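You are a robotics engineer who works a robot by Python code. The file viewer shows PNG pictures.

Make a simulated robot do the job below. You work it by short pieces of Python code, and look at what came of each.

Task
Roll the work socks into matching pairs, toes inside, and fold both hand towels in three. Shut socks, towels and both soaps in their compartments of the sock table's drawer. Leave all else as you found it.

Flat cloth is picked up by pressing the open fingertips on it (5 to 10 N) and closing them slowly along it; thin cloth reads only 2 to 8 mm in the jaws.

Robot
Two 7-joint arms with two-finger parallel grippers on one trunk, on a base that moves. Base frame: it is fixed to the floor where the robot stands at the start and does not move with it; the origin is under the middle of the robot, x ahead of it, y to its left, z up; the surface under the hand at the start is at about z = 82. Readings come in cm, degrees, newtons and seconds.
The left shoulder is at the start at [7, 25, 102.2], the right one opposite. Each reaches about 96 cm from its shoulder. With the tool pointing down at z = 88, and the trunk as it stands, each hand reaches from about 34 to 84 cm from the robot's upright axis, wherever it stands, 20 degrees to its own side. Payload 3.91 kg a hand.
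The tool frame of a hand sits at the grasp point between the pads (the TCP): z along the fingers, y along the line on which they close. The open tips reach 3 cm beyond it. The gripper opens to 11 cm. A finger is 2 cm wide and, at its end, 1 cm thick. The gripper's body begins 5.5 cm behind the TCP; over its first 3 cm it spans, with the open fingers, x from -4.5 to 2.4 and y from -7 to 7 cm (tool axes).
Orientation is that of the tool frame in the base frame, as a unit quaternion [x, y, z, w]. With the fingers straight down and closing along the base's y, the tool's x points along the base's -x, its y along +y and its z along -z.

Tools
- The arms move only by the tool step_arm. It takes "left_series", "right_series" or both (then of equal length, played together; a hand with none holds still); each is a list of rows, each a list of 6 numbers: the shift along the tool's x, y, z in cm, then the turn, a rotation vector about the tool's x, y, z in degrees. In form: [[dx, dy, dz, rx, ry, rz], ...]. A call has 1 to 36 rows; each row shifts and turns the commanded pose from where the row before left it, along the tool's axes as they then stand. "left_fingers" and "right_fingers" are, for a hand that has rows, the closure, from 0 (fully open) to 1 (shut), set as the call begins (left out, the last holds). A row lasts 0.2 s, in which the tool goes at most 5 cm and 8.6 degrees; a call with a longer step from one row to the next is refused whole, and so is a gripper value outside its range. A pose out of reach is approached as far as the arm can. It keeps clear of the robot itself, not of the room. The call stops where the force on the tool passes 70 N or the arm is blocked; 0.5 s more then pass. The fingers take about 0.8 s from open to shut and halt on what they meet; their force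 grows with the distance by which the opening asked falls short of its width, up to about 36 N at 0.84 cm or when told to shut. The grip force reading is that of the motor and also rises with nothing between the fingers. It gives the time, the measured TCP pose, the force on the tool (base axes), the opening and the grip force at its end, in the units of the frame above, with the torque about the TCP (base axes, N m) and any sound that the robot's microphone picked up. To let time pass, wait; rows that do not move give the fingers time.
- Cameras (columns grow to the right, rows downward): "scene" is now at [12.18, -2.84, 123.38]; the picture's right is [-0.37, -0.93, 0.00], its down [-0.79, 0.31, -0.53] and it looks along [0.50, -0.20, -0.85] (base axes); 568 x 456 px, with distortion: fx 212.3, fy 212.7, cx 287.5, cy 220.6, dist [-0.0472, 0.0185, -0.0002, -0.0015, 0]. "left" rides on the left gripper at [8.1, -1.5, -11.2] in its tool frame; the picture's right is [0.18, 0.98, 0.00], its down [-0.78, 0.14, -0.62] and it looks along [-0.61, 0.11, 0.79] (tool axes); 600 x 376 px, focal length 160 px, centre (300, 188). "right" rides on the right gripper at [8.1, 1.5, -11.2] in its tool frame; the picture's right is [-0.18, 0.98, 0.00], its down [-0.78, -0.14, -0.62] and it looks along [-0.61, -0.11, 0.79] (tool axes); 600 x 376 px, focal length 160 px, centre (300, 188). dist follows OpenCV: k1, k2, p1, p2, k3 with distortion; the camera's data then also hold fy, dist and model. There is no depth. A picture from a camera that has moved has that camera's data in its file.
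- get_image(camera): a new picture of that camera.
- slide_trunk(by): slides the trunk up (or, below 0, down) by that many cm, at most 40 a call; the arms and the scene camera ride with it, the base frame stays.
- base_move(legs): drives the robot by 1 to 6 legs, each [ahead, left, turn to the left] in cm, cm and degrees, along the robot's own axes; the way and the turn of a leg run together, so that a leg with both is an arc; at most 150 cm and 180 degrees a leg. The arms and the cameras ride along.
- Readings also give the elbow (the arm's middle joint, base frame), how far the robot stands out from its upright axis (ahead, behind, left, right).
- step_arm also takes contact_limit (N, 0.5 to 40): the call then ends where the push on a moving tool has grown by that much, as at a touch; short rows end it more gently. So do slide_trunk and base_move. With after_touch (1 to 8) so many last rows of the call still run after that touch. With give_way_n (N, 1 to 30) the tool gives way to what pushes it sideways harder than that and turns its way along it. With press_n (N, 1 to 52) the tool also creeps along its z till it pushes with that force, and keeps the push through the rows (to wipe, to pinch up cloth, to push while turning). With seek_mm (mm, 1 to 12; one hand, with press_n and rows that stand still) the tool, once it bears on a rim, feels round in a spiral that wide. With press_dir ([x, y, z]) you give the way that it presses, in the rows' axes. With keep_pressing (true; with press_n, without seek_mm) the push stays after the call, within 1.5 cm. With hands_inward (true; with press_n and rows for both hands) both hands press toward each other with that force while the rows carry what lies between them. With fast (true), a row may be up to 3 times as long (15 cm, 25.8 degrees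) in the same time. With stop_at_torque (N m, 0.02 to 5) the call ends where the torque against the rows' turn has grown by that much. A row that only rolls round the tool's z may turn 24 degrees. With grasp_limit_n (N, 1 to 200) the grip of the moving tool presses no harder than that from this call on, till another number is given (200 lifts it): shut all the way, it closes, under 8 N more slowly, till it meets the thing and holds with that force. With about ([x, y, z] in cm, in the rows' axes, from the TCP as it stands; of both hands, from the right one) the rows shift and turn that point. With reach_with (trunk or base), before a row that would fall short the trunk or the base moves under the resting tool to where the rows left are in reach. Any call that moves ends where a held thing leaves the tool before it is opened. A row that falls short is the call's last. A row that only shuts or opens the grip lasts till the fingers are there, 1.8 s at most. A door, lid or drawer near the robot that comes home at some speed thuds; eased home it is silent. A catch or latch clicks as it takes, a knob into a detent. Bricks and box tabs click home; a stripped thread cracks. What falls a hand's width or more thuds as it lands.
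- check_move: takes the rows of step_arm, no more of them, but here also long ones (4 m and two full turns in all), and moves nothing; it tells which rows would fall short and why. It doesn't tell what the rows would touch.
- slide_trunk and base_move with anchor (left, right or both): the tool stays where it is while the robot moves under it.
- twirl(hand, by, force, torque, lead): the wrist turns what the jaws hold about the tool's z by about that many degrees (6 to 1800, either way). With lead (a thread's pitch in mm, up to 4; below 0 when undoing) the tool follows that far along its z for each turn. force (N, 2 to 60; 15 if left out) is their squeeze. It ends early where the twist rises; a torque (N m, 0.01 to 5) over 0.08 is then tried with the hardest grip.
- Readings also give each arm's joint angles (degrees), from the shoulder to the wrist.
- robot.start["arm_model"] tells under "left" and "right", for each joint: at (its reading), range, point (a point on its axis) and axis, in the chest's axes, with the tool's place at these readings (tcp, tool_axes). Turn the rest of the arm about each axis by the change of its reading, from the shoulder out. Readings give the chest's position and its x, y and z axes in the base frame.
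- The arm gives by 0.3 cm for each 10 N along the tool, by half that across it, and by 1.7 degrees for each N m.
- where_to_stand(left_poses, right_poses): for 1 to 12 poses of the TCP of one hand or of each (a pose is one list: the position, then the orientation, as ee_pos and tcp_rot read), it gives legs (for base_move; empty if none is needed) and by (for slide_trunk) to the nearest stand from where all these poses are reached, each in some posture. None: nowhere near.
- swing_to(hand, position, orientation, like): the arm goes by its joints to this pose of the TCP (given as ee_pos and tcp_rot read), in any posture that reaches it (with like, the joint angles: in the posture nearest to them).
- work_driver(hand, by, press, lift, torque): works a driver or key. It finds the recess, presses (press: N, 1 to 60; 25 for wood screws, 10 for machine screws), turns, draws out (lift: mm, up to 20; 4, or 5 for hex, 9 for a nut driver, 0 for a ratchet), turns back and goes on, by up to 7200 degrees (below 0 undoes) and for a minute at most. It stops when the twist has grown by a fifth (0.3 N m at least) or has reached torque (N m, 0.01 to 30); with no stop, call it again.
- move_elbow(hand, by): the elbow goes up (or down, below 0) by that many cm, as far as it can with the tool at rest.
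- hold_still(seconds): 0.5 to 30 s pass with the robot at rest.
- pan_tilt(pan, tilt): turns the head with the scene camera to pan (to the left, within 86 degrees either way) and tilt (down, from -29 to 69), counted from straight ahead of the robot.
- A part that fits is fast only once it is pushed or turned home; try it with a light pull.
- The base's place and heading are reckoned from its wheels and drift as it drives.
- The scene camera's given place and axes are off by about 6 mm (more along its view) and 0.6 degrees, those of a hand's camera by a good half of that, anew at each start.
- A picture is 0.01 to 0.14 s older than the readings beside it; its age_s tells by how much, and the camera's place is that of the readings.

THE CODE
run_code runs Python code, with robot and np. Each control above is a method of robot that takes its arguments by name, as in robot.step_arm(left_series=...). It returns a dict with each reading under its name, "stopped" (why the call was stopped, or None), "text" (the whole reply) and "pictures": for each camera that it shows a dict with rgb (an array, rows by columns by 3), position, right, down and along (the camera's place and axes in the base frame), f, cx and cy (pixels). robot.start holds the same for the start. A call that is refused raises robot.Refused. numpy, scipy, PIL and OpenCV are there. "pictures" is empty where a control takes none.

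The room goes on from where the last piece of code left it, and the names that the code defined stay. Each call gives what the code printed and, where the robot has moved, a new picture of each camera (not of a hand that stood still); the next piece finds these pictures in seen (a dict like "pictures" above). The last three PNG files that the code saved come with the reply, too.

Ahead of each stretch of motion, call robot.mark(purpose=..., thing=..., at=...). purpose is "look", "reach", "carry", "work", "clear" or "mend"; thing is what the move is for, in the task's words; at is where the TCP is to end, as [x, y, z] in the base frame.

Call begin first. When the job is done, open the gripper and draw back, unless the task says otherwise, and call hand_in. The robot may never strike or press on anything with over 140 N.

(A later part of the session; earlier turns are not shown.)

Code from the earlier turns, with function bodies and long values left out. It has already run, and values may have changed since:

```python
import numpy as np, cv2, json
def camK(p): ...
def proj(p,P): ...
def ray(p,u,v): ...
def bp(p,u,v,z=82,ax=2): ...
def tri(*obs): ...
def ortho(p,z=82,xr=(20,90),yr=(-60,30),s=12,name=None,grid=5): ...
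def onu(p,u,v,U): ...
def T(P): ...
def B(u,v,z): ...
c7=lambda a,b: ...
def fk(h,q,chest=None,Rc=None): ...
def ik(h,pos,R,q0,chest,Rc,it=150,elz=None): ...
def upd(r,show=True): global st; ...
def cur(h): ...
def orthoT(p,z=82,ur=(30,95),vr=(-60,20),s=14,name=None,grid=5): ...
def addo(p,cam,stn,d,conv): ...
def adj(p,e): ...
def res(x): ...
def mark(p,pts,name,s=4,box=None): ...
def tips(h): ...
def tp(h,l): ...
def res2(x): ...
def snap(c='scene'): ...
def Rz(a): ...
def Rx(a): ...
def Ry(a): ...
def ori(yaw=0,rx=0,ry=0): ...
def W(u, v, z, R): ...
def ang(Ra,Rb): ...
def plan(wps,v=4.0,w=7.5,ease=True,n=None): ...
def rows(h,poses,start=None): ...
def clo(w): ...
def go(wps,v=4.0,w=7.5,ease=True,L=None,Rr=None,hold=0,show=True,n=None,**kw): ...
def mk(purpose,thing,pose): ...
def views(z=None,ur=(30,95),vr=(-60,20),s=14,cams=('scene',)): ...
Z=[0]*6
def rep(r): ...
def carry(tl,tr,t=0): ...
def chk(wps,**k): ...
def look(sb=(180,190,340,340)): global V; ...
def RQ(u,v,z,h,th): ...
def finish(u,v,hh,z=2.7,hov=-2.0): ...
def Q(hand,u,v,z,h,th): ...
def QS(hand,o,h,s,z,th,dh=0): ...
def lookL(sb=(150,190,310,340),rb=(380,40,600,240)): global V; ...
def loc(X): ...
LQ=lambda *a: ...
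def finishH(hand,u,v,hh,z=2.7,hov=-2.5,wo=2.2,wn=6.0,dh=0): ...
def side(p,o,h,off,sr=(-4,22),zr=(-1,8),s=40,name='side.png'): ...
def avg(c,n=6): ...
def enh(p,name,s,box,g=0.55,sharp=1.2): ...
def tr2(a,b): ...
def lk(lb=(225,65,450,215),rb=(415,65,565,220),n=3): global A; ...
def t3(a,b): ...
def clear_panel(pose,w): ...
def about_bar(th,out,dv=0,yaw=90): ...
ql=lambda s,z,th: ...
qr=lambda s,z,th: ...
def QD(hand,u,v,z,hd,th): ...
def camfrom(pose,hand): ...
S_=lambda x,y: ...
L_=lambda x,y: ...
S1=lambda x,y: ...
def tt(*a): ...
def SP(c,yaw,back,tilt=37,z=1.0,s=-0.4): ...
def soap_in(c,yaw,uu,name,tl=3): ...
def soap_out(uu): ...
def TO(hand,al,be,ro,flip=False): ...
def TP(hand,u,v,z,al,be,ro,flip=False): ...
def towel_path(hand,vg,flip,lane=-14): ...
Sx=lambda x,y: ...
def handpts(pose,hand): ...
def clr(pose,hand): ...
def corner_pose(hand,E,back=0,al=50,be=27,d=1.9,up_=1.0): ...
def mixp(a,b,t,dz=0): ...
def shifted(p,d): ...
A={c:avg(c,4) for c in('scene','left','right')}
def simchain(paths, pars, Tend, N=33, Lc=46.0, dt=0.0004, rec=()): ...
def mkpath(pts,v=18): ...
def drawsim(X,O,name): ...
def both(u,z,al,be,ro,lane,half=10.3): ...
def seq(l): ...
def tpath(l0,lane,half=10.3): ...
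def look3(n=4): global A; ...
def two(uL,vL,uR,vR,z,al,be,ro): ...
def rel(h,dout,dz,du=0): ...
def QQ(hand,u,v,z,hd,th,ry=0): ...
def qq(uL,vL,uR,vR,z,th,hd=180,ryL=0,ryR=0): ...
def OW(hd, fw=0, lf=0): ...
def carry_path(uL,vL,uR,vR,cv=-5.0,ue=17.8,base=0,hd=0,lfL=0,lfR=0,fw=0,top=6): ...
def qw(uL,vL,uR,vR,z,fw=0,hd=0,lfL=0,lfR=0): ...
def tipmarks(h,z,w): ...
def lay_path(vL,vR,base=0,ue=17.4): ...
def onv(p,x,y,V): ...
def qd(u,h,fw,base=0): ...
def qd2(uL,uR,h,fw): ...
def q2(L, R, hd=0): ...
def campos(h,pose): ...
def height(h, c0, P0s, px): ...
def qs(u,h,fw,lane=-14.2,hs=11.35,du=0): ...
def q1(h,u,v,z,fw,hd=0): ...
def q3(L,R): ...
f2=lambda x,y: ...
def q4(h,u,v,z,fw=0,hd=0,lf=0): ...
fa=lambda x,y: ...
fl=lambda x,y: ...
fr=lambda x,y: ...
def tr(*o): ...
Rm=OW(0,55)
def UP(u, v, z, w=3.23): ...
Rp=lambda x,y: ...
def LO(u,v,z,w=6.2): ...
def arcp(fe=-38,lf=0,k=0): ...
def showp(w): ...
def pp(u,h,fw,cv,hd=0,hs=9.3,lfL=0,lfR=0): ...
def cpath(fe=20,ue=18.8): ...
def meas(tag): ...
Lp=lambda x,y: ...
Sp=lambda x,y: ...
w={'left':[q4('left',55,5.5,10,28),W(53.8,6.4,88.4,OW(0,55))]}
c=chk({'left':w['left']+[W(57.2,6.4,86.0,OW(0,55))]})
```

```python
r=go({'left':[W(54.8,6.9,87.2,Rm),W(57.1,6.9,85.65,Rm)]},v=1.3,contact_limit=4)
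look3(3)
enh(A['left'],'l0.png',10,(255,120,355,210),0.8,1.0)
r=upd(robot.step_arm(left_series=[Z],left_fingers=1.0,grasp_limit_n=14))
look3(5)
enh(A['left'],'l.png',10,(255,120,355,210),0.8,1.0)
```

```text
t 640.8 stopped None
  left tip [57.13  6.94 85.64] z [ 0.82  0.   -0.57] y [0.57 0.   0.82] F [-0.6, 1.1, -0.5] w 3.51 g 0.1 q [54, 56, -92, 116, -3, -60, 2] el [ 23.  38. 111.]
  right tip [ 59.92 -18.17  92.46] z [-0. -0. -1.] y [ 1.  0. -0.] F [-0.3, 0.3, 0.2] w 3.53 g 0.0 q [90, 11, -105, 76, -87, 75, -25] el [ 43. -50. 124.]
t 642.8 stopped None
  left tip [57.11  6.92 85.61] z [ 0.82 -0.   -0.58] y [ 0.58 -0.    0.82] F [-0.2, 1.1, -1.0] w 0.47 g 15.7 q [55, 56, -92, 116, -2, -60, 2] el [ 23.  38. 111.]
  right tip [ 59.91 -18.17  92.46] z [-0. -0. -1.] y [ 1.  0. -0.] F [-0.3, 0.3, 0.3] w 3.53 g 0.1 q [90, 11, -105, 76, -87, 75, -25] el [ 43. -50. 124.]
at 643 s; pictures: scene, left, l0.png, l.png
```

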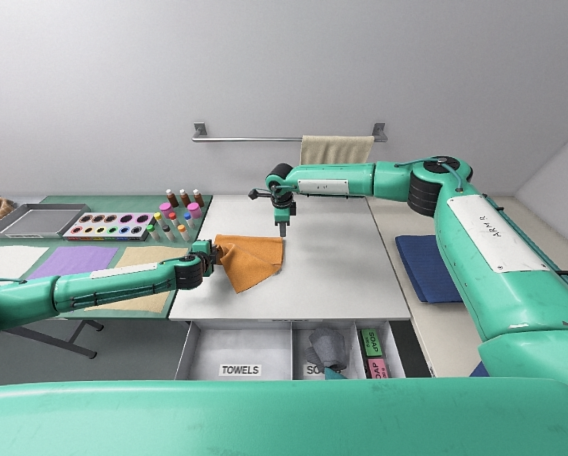

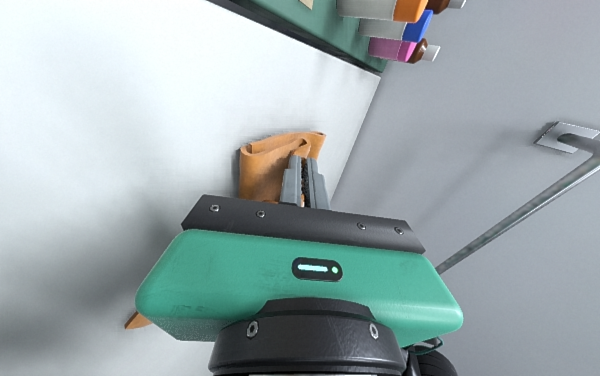

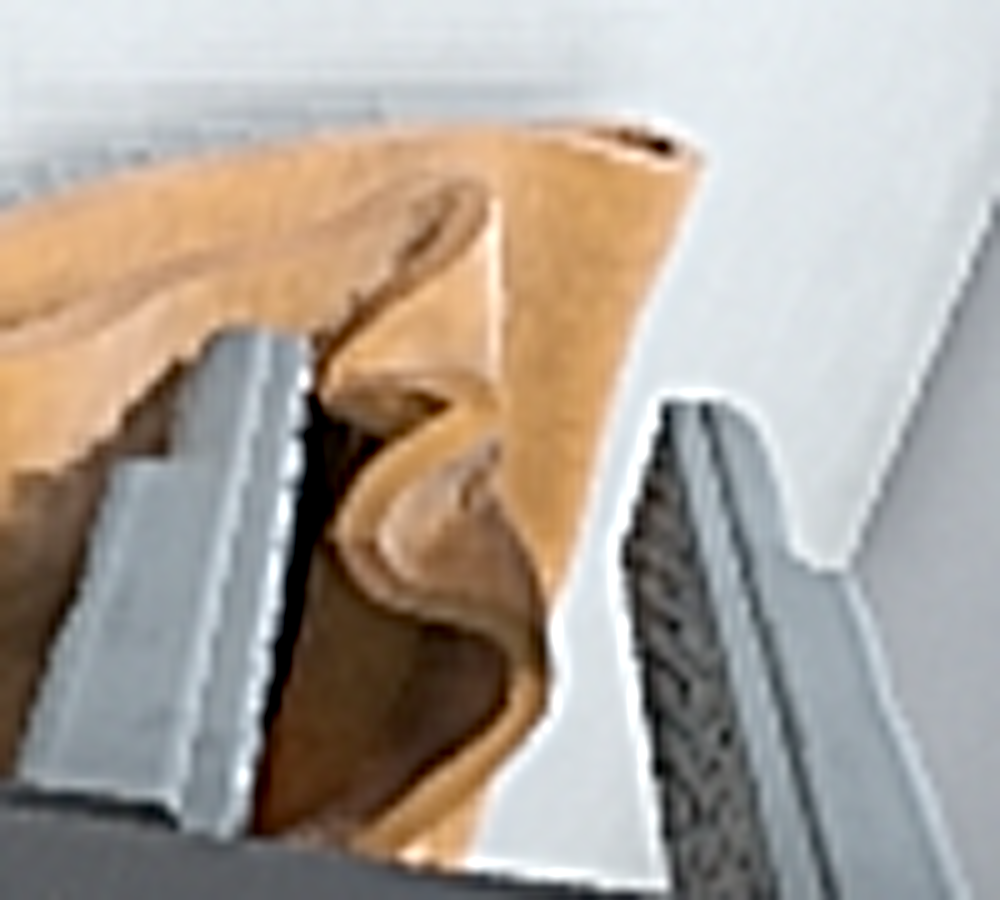

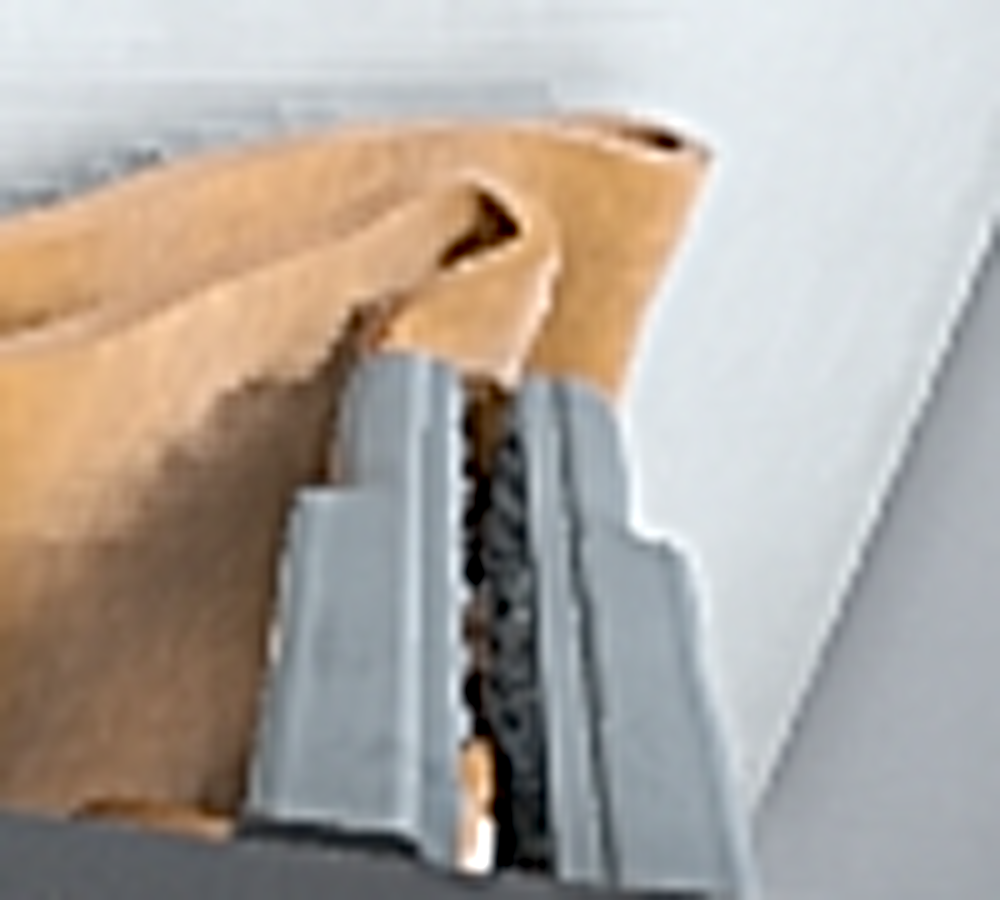

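```python
wl=[q4('left',56.5,7.5,6.5,35,0,-3),q4('left',55,8,9.5,0,0,-8),q4('left',55,8,9.5,-5,0,-8)]
wr=[q4('right',54,-16,9,0,-20),q4('right',47.5,-9.5,7,0,-45),q4('right',44.4,-4.3,3.2,0,-61)]
c=chk({'left':wl+[wl[-1]],'right':wr+[q4('right',44.4,-4.3,0,0,-61)]}); print(c['text'][:400]); print(clr(wl[-1],'left'))
if 'every row' in c['text']:
    mk('mend','orange towel',wr[-1])
    r=go({'left':wl,'right':wr},v=3.5,Rr=3.5)
    look3(6)
    p,R=cur('right'); t=p+3*R[:,2]; pts=[]
    for sy in (-1,1):
        for sx in (-1,1):
            q=t+R[:,1]*sy*1.75+R[:,0]*sx*1.0; q[2]=82.4; pts.append(q)
    mark(A['right'],pts,'r.png',5,(200,60,400,230))
    enh(A['left'],'l.png',5,(200,70,400,215),0.8,1.0)
    orthoT(A['scene'],82.4,(28,72),(-30,16),20,'o.png')
```

```text
12 rows: every row is in reach
every row is in reach
(13.5, 17.1, 63.9)
t 645.5 stopped None
  left tip [54.92  7.99 91.53] z [-0.08 -0.14 -0.99] y [ 1.    0.   -0.09] F [-0.5, 0.2, 0.1] w 0.4 g 14.1 q [78, 51, -90, 96, 91, -79, -45] el [ 29.  36. 120.]
  right tip [44.5  -4.29 85.63] z [ 0.  0. -1.] y [ 0.48 -0.88  0.  ] F [-0.3, 0.0, 0.6] w 3.53 g 0.1 q [83, -4, -109, 85, -96, 71, 62] el [ 42. -40. 120.]
at 646 s; pictures: scene, right, left, r.png, l.png, o.png
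```

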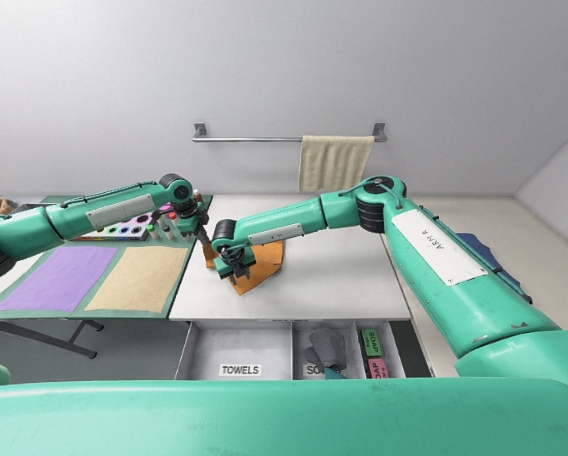

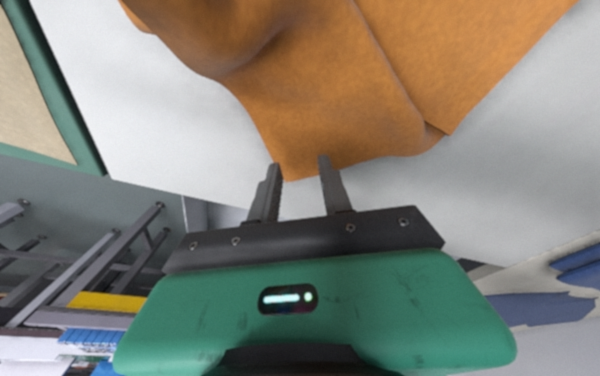

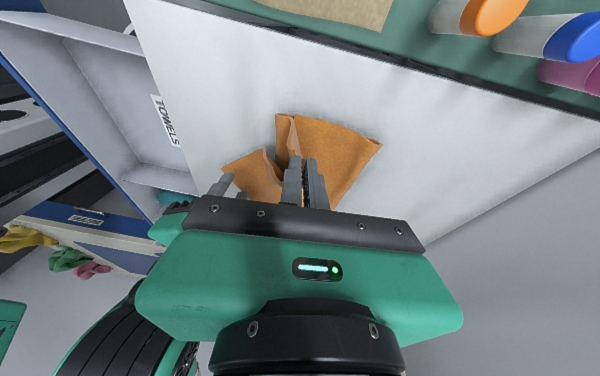

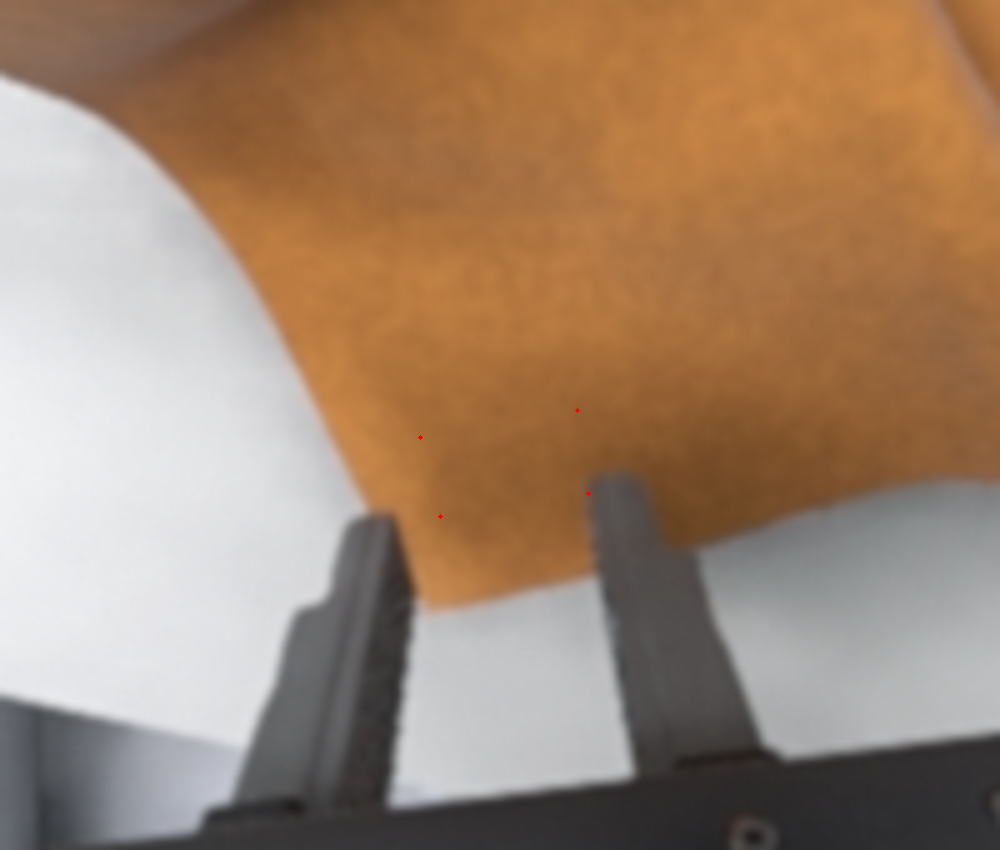

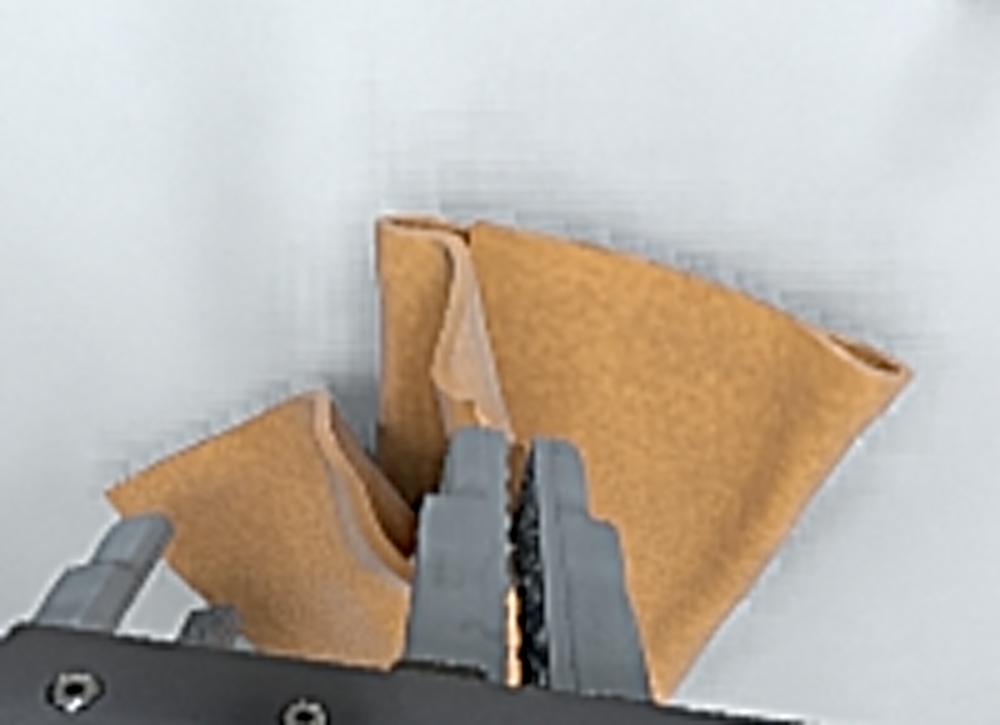

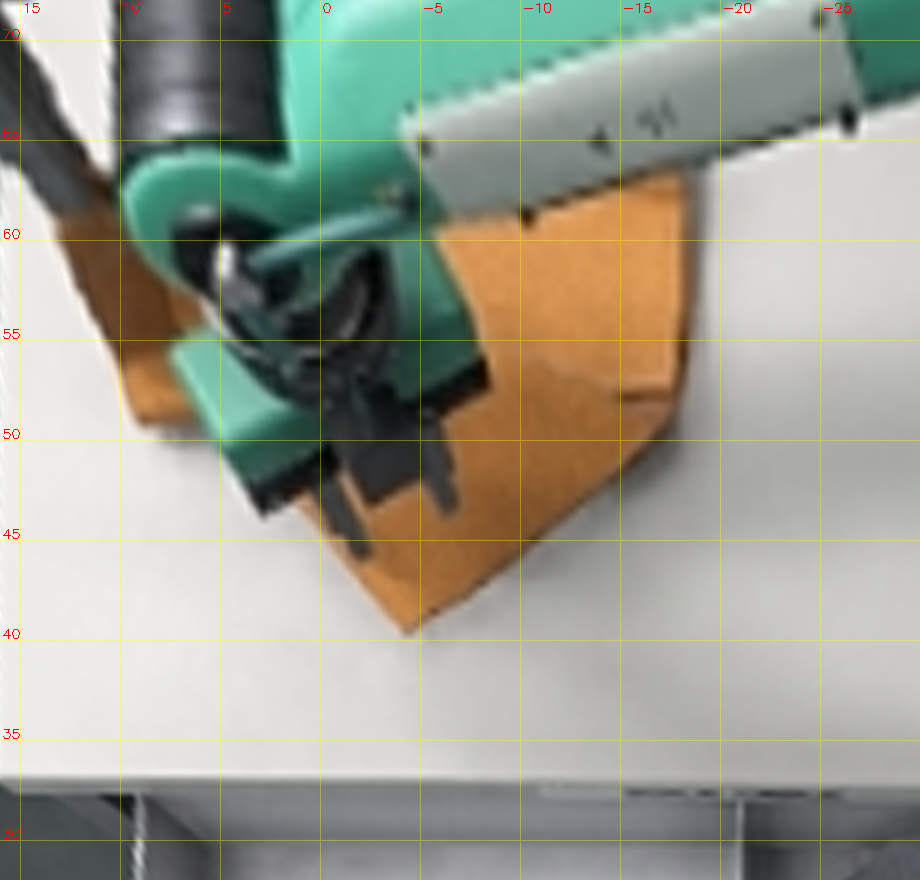

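```python
f=lambda x,y:T(bp(A['right'],200+x/5-.5,60+y/5-.5,82.5))[:2]
C=f(428,608); e1=f(270,310)-C; e1/=np.linalg.norm(e1); e2=f(720,545)-C; e2/=np.linalg.norm(e2); print(C,e1,e2)
n=np.array([e1[1],-e1[0]]); hd=np.degrees(np.arctan2(n[1],n[0])); c0=C+e1*2.2+n*2.35; print(c0,hd)
r=go({'right':[q4('right',c0[0],c0[1],1.4,0,hd),q4('right',c0[0],c0[1],0.55,0,hd)]},v=1.3,contact_limit=5)
r=upd(robot.step_arm(right_series=[Z]*3,press_n=7),False)
r=upd(robot.step_arm(right_series=[Z]*7,press_n=7,right_fingers=1.0,grasp_limit_n=12))
look3(5)
enh(A['right'],'r.png',7,(230,100,370,220),0.8,1.0)
```

```text
[40.20390846 -3.64215805] [0.77431477 0.63280063] [ 0.54978402 -0.83530685]
[43.39448243 -4.06963639] -50.7429487932335
t 647.9 stopped None
  left tip [54.93  7.99 91.53] z [-0.08 -0.14 -0.99] y [ 1.    0.   -0.08] F [-0.5, 0.4, 0.3] w 0.4 g 13.7 q [78, 51, -90, 96, 90, -79, -45] el [ 29.  36. 120.]
  right tip [43.48 -4.   83.03] z [ 0.  0. -1.] y [ 0.64 -0.77 -0.  ] F [-0.4, 0.1, 0.5] w 3.53 g 0.1 q [81, -5, -111, 84, -98, 69, 53] el [ 42. -39. 119.]
t 652.2 stopped None
  left tip [54.9   7.98 91.55] z [-0.08 -0.14 -0.99] y [ 1.    0.   -0.08] F [-0.4, 0.5, 0.2] w 0.4 g 13.3 q [78, 51, -90, 96, 90, -79, -45] el [ 29.  36. 120.]
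  right tip [43.52 -4.05 82.74] z [ 0.01 -0.   -1.  ] y [ 0.63 -0.77  0.  ] F [-0.1, -0.4, 7.4] w 0.47 g 12.7 q [81, -5, -111, 84, -98, 69, 53] el [ 42. -39. 118.]
at 652 s; pictures: scene, right, r.png
```

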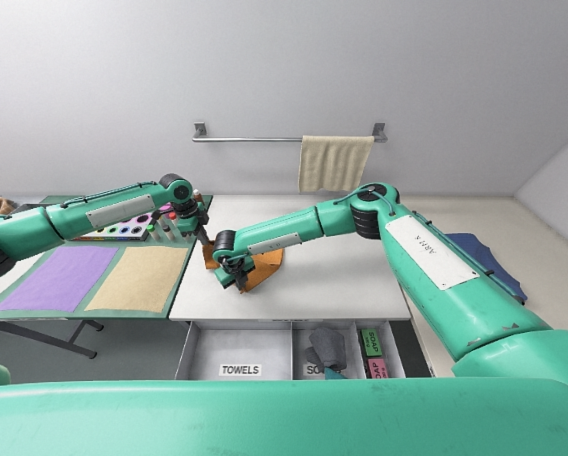

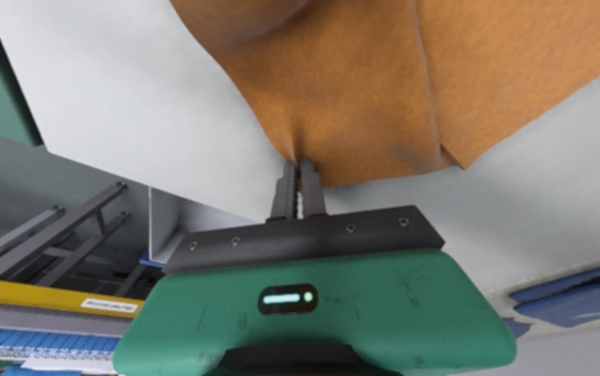

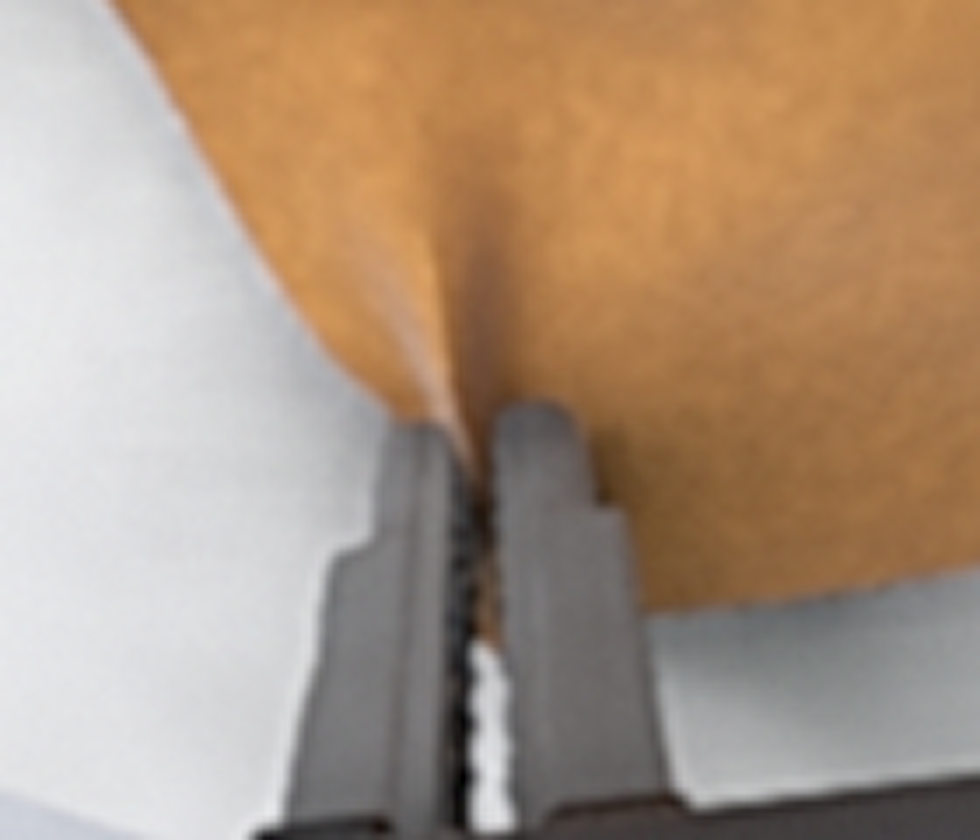

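```python
wl=[q4('left',53,8,10.2,-3,0,-6),q4('left',49.5,7.9,10.2,0,0,-3),q4('left',47,7.7,9.4,2,0,0)]
wr=[q4('right',43,-7,3.5,0,-38),q4('right',43.2,-12,6.3,0,-18),q4('right',45,-15.7,8,0,-3)]
c=chk({'left':wl,'right':wr}); print(c['text'][:400])
if 'every row' in c['text']:
    mk('work','orange towel',wr[-1])
    r=go({'left':wl,'right':wr},v=2.5)
    look3(6)
    enh(A['right'],'r.png',3,(150,0,480,230),0.8,1.0)
    enh(A['left'],'l.png',5,(230,70,430,215),0.8,1.0)
    orthoT(A['scene'],82.4,(28,72),(-30,16),20,'o.png')
```

```text
8 rows: every row is in reach
every row is in reach
t 654.2 stopped None
  left tip [47.09  7.7  91.4 ] z [ 0.03 -0.   -1.  ] y [1.   0.   0.03] F [-0.3, -0.1, 0.0] w 0.4 g 13.3 q [78, 57, -93, 116, 76, -80, -29] el [ 26.  38. 120.]
  right tip [ 44.91 -15.73  90.25] z [ 0.  0. -1.] y [ 1.   -0.05  0.  ] F [-0.3, 0.9, 0.2] w 0.46 g 11.9 q [90, 12, -110, 102, -94, 71, 3] el [ 42. -51. 125.]
at 654 s; pictures: scene, right, left, r.png, l.png, o.png
```

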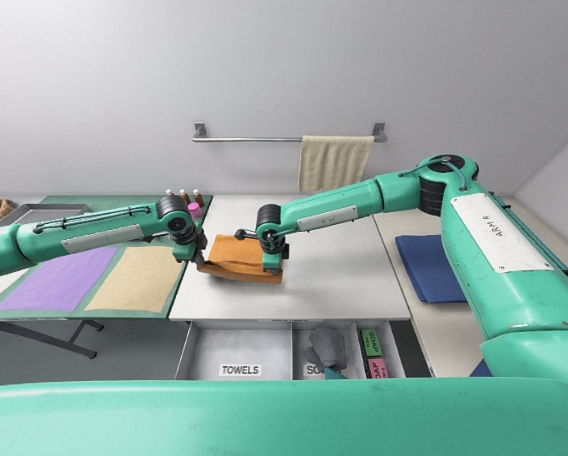

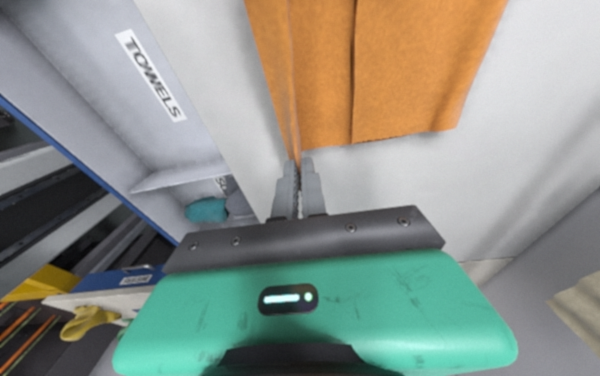

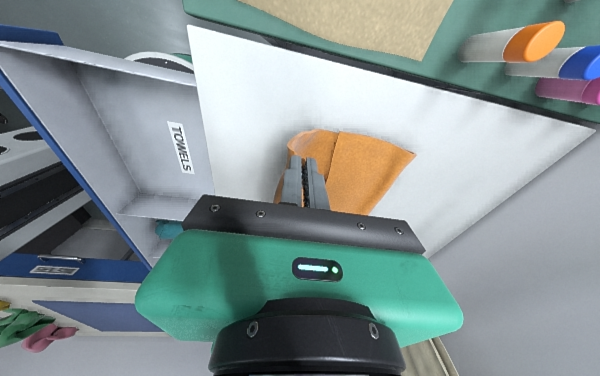

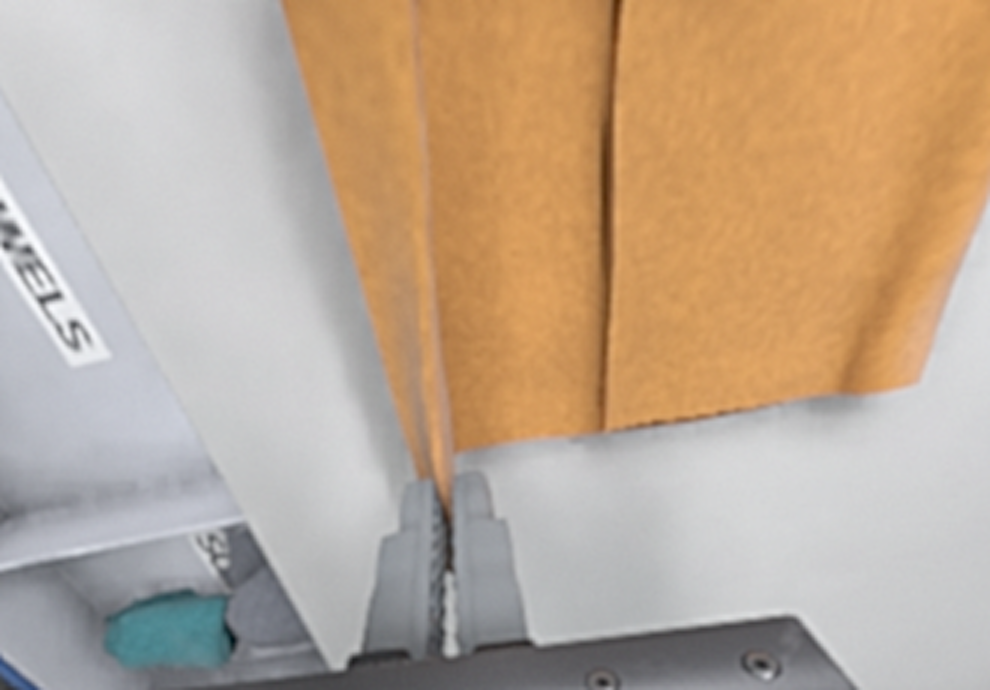

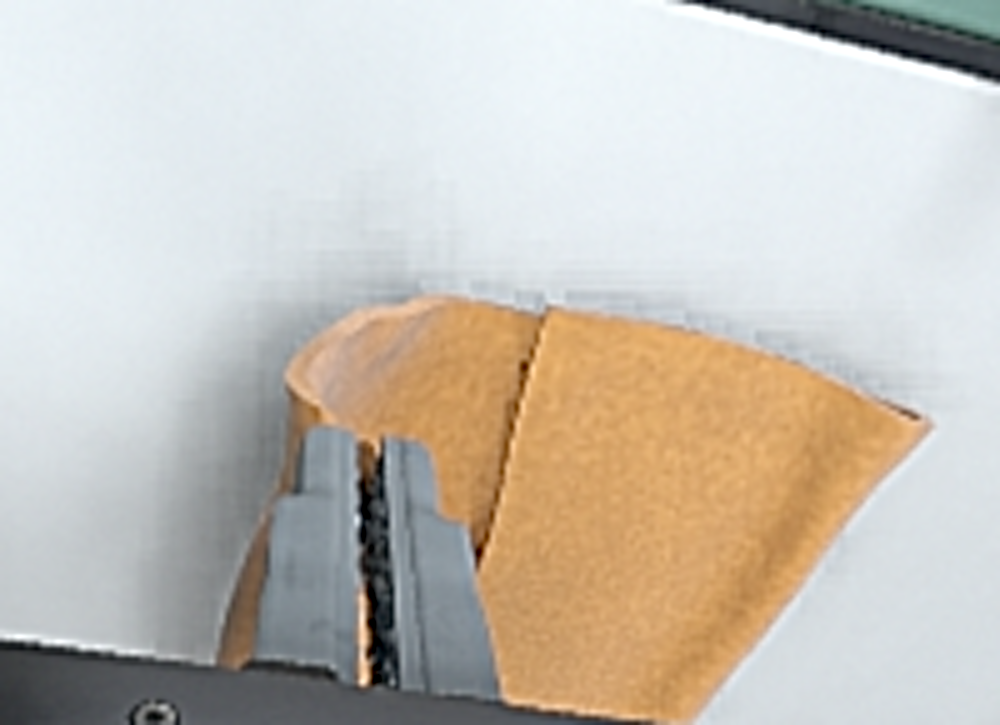

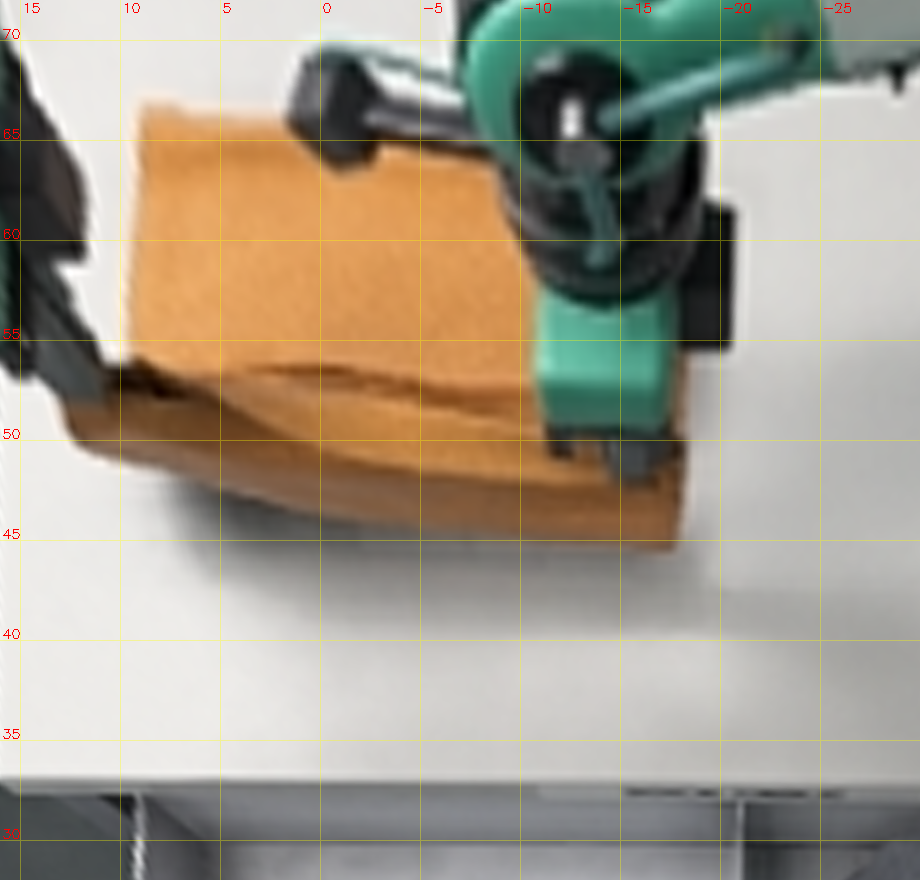

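```python
fl=T(bp(A['left'],230+933/5,70+423/5,82.6)); fr=T(bp(A['right'],150+920/3,382/3,82.9))
print(fl.round(1),fr.round(1),T(bp(A['left'],230+548/5,70+308/5,82.4)).round(1),T(bp(A['right'],150+606/3,430/3,82.7)).round(1))
Ls=[(51,9.3,-12),(56,6.8,-26),(59.3,4.3,-34),(60.6,3.2,-36)]; Rs=[(49,8,-10),(54,6,-20),(57.2,3.7,-27),(58.3,2.7,-29)]
w={'left':[q4('left',u,7.6,h,fw,-2) for u,h,fw in Ls],'right':[q4('right',u,-15.8,h,fw,-3) for u,h,fw in Rs]}
c=chk(w); print(c['text'][:400]); print(clr(w['left'][-1],'left'))
if 'every row' in c['text']:
    mk('work','orange towel',w['right'][-1])
    r=go(w,v=2.5)
    look3(6)
    enh(A['right'],'r.png',3,(150,0,480,230),0.8,1.0)
    enh(A['left'],'l.png',6,(210,80,390,215),0.8,1.0)
    orthoT(A['scene'],82.9,(38,72),(-28,16),22,'o.png')
```

```text
[66.5  7.7 82.6] [ 64.6 -18.5  82.9] [52.9  9.  82.4] [ 51.6 -17.8  82.7]
6 rows: every row is in reach
every row is in reach
(6.7, 5.8, 80.5)
t 656.4 stopped None
  left tip [60.64  7.6  85.16] z [-0.58  0.   -0.81] y [ 0.81 -0.03 -0.58] F [-0.5, 0.3, 0.7] w 0.29 g 15.4 q [74, 22, -95, 42, 101, -105, -70] el [ 40.  19. 115.]
  right tip [ 58.37 -15.68  85.08] z [-0.48  0.   -0.88] y [ 0.87 -0.05 -0.48] F [0.0, 0.3, 0.5] w 0.46 g 11.5 q [77, -5, -103, 38, -69, 94, -46] el [ 42. -39. 116.]
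at 656 s; pictures: scene, right, left, r.png, l.png, o.png
```

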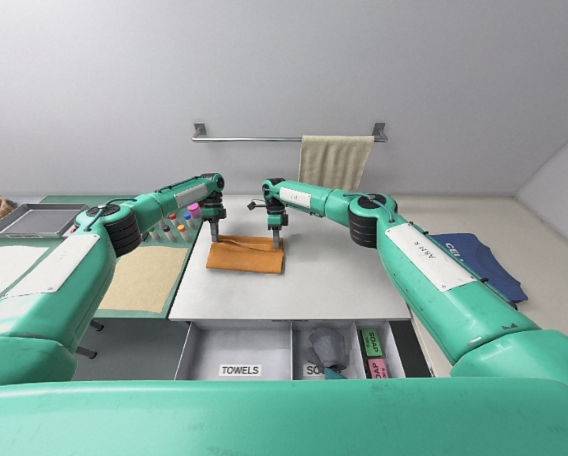

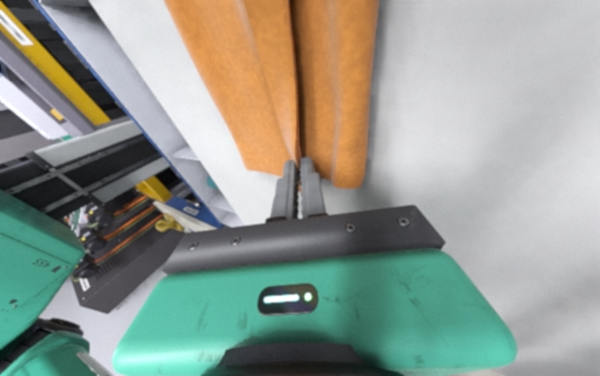

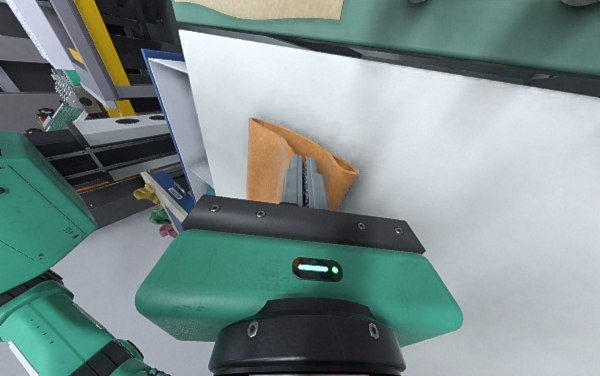

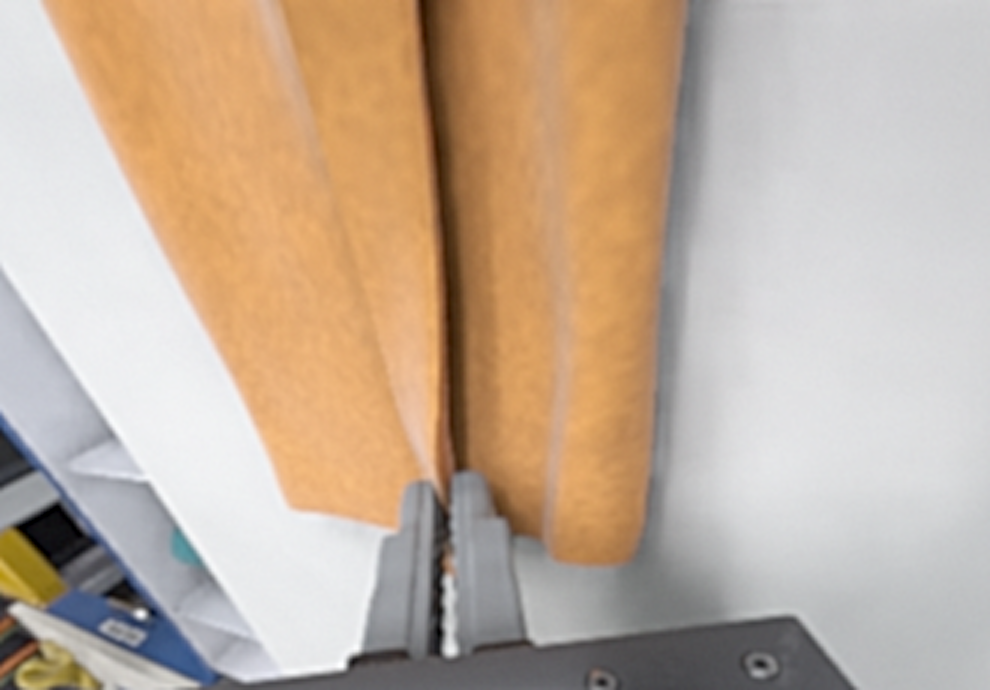

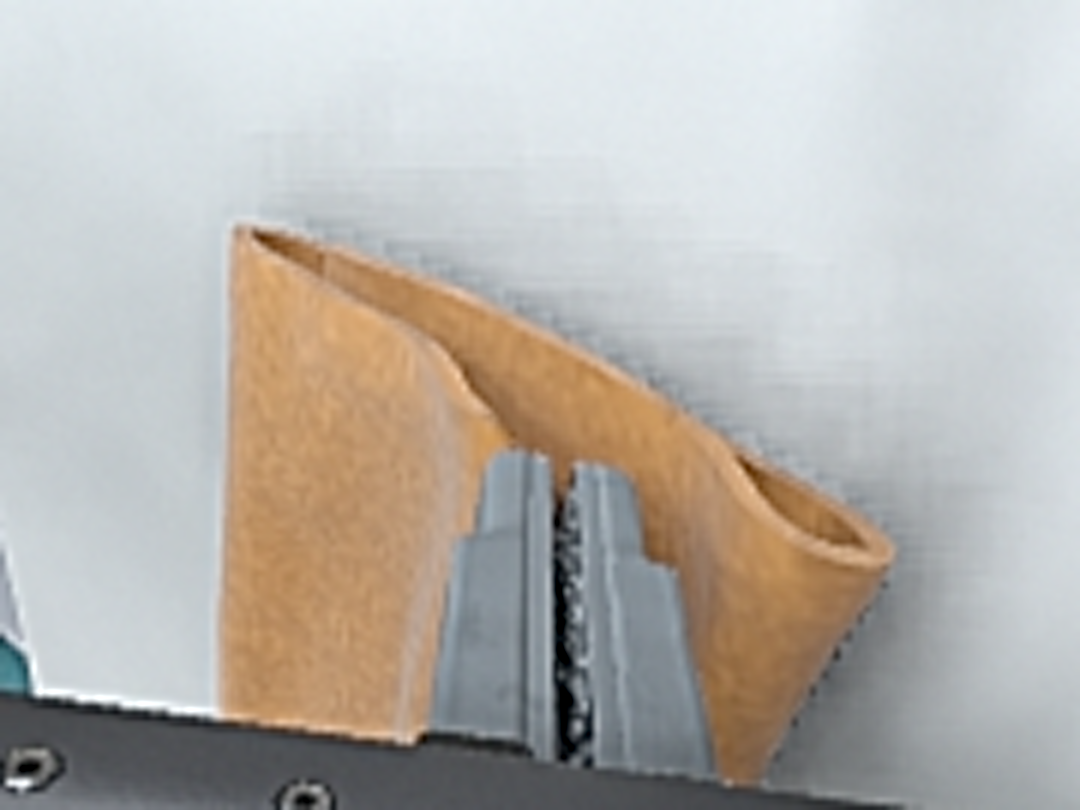

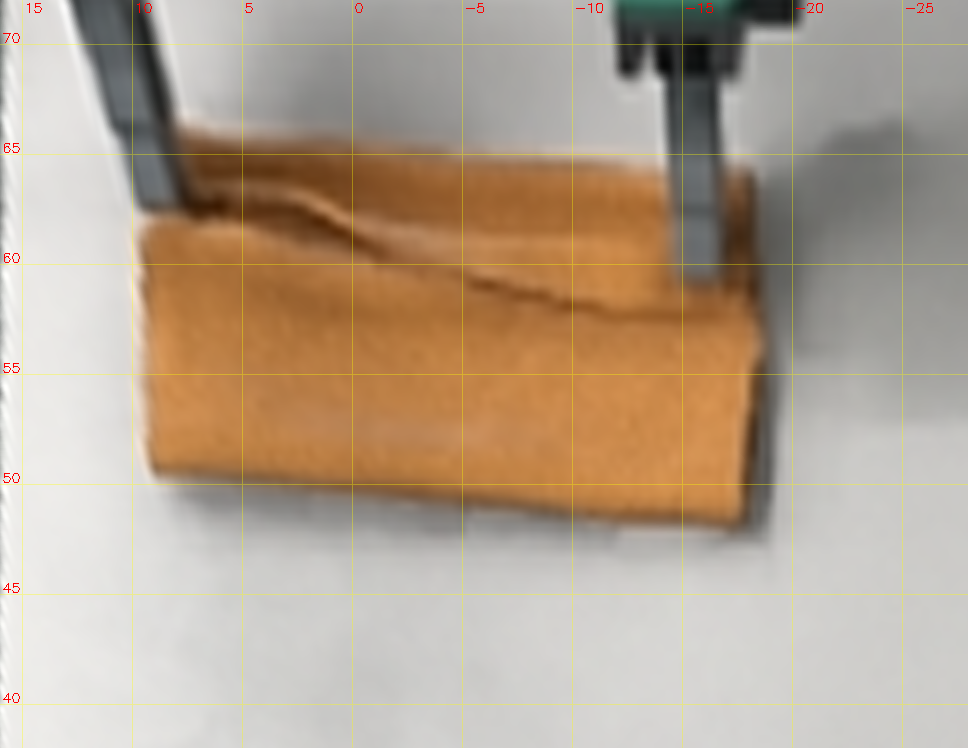

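```python
w={'left':[q4('left',61.5,7.8,3.6,-28,-2),q4('left',62.5,8.3,4.6,-18,-2),q4('left',62.5,7.5,7,-8,-2),q4('left',62,5.5,8.5,0,-3)],
   'right':[q4('right',60.3,-15.8,2.5,-15,-3),q4('right',62.8,-15.9,2.9,-2,-3),q4('right',63,-15.9,5.5,0,-3),q4('right',61,-15.5,8.5,0,-3)]}
c=chk(w); print(c['text'][:400])
if 'every row' in c['text']:
    mk('clear','orange towel',w['right'][-1])
    r=upd(robot.step_arm(left_series=[Z],right_series=[Z],left_fingers=clo(2.0),right_fingers=clo(2.0)),False)
    r=go(w,v=1.8)
    look3(6)
    enh(A['right'],'r.png',3,(150,0,480,230),0.8,1.0)
    enh(A['left'],'l.png',6,(200,70,380,205),0.8,1.0)
    orthoT(A['scene'],82.9,(38,72),(-28,16),22,'o.png')
```

```text
7 rows: every row is in reach
every row is in reach
t 664.5 stopped None
  left tip [61.88  5.44 90.46] z [-0.  0. -1.] y [ 1.   -0.06 -0.  ] F [-0.2, 1.0, -0.1] w 1.99 g 0.1 q [81, 40, -94, 85, 83, -79, -47] el [ 35.  30. 120.]
  right tip [ 61.01 -15.55  91.01] z [ 0.  0. -1.] y [ 1.   -0.05  0.  ] F [-0.3, -0.1, 0.3] w 2.05 g 0.0 q [90, 6, -109, 71, -84, 72, -23] el [ 43. -46. 124.]
at 664 s; pictures: scene, right, left, r.png, l.png, o.png
```

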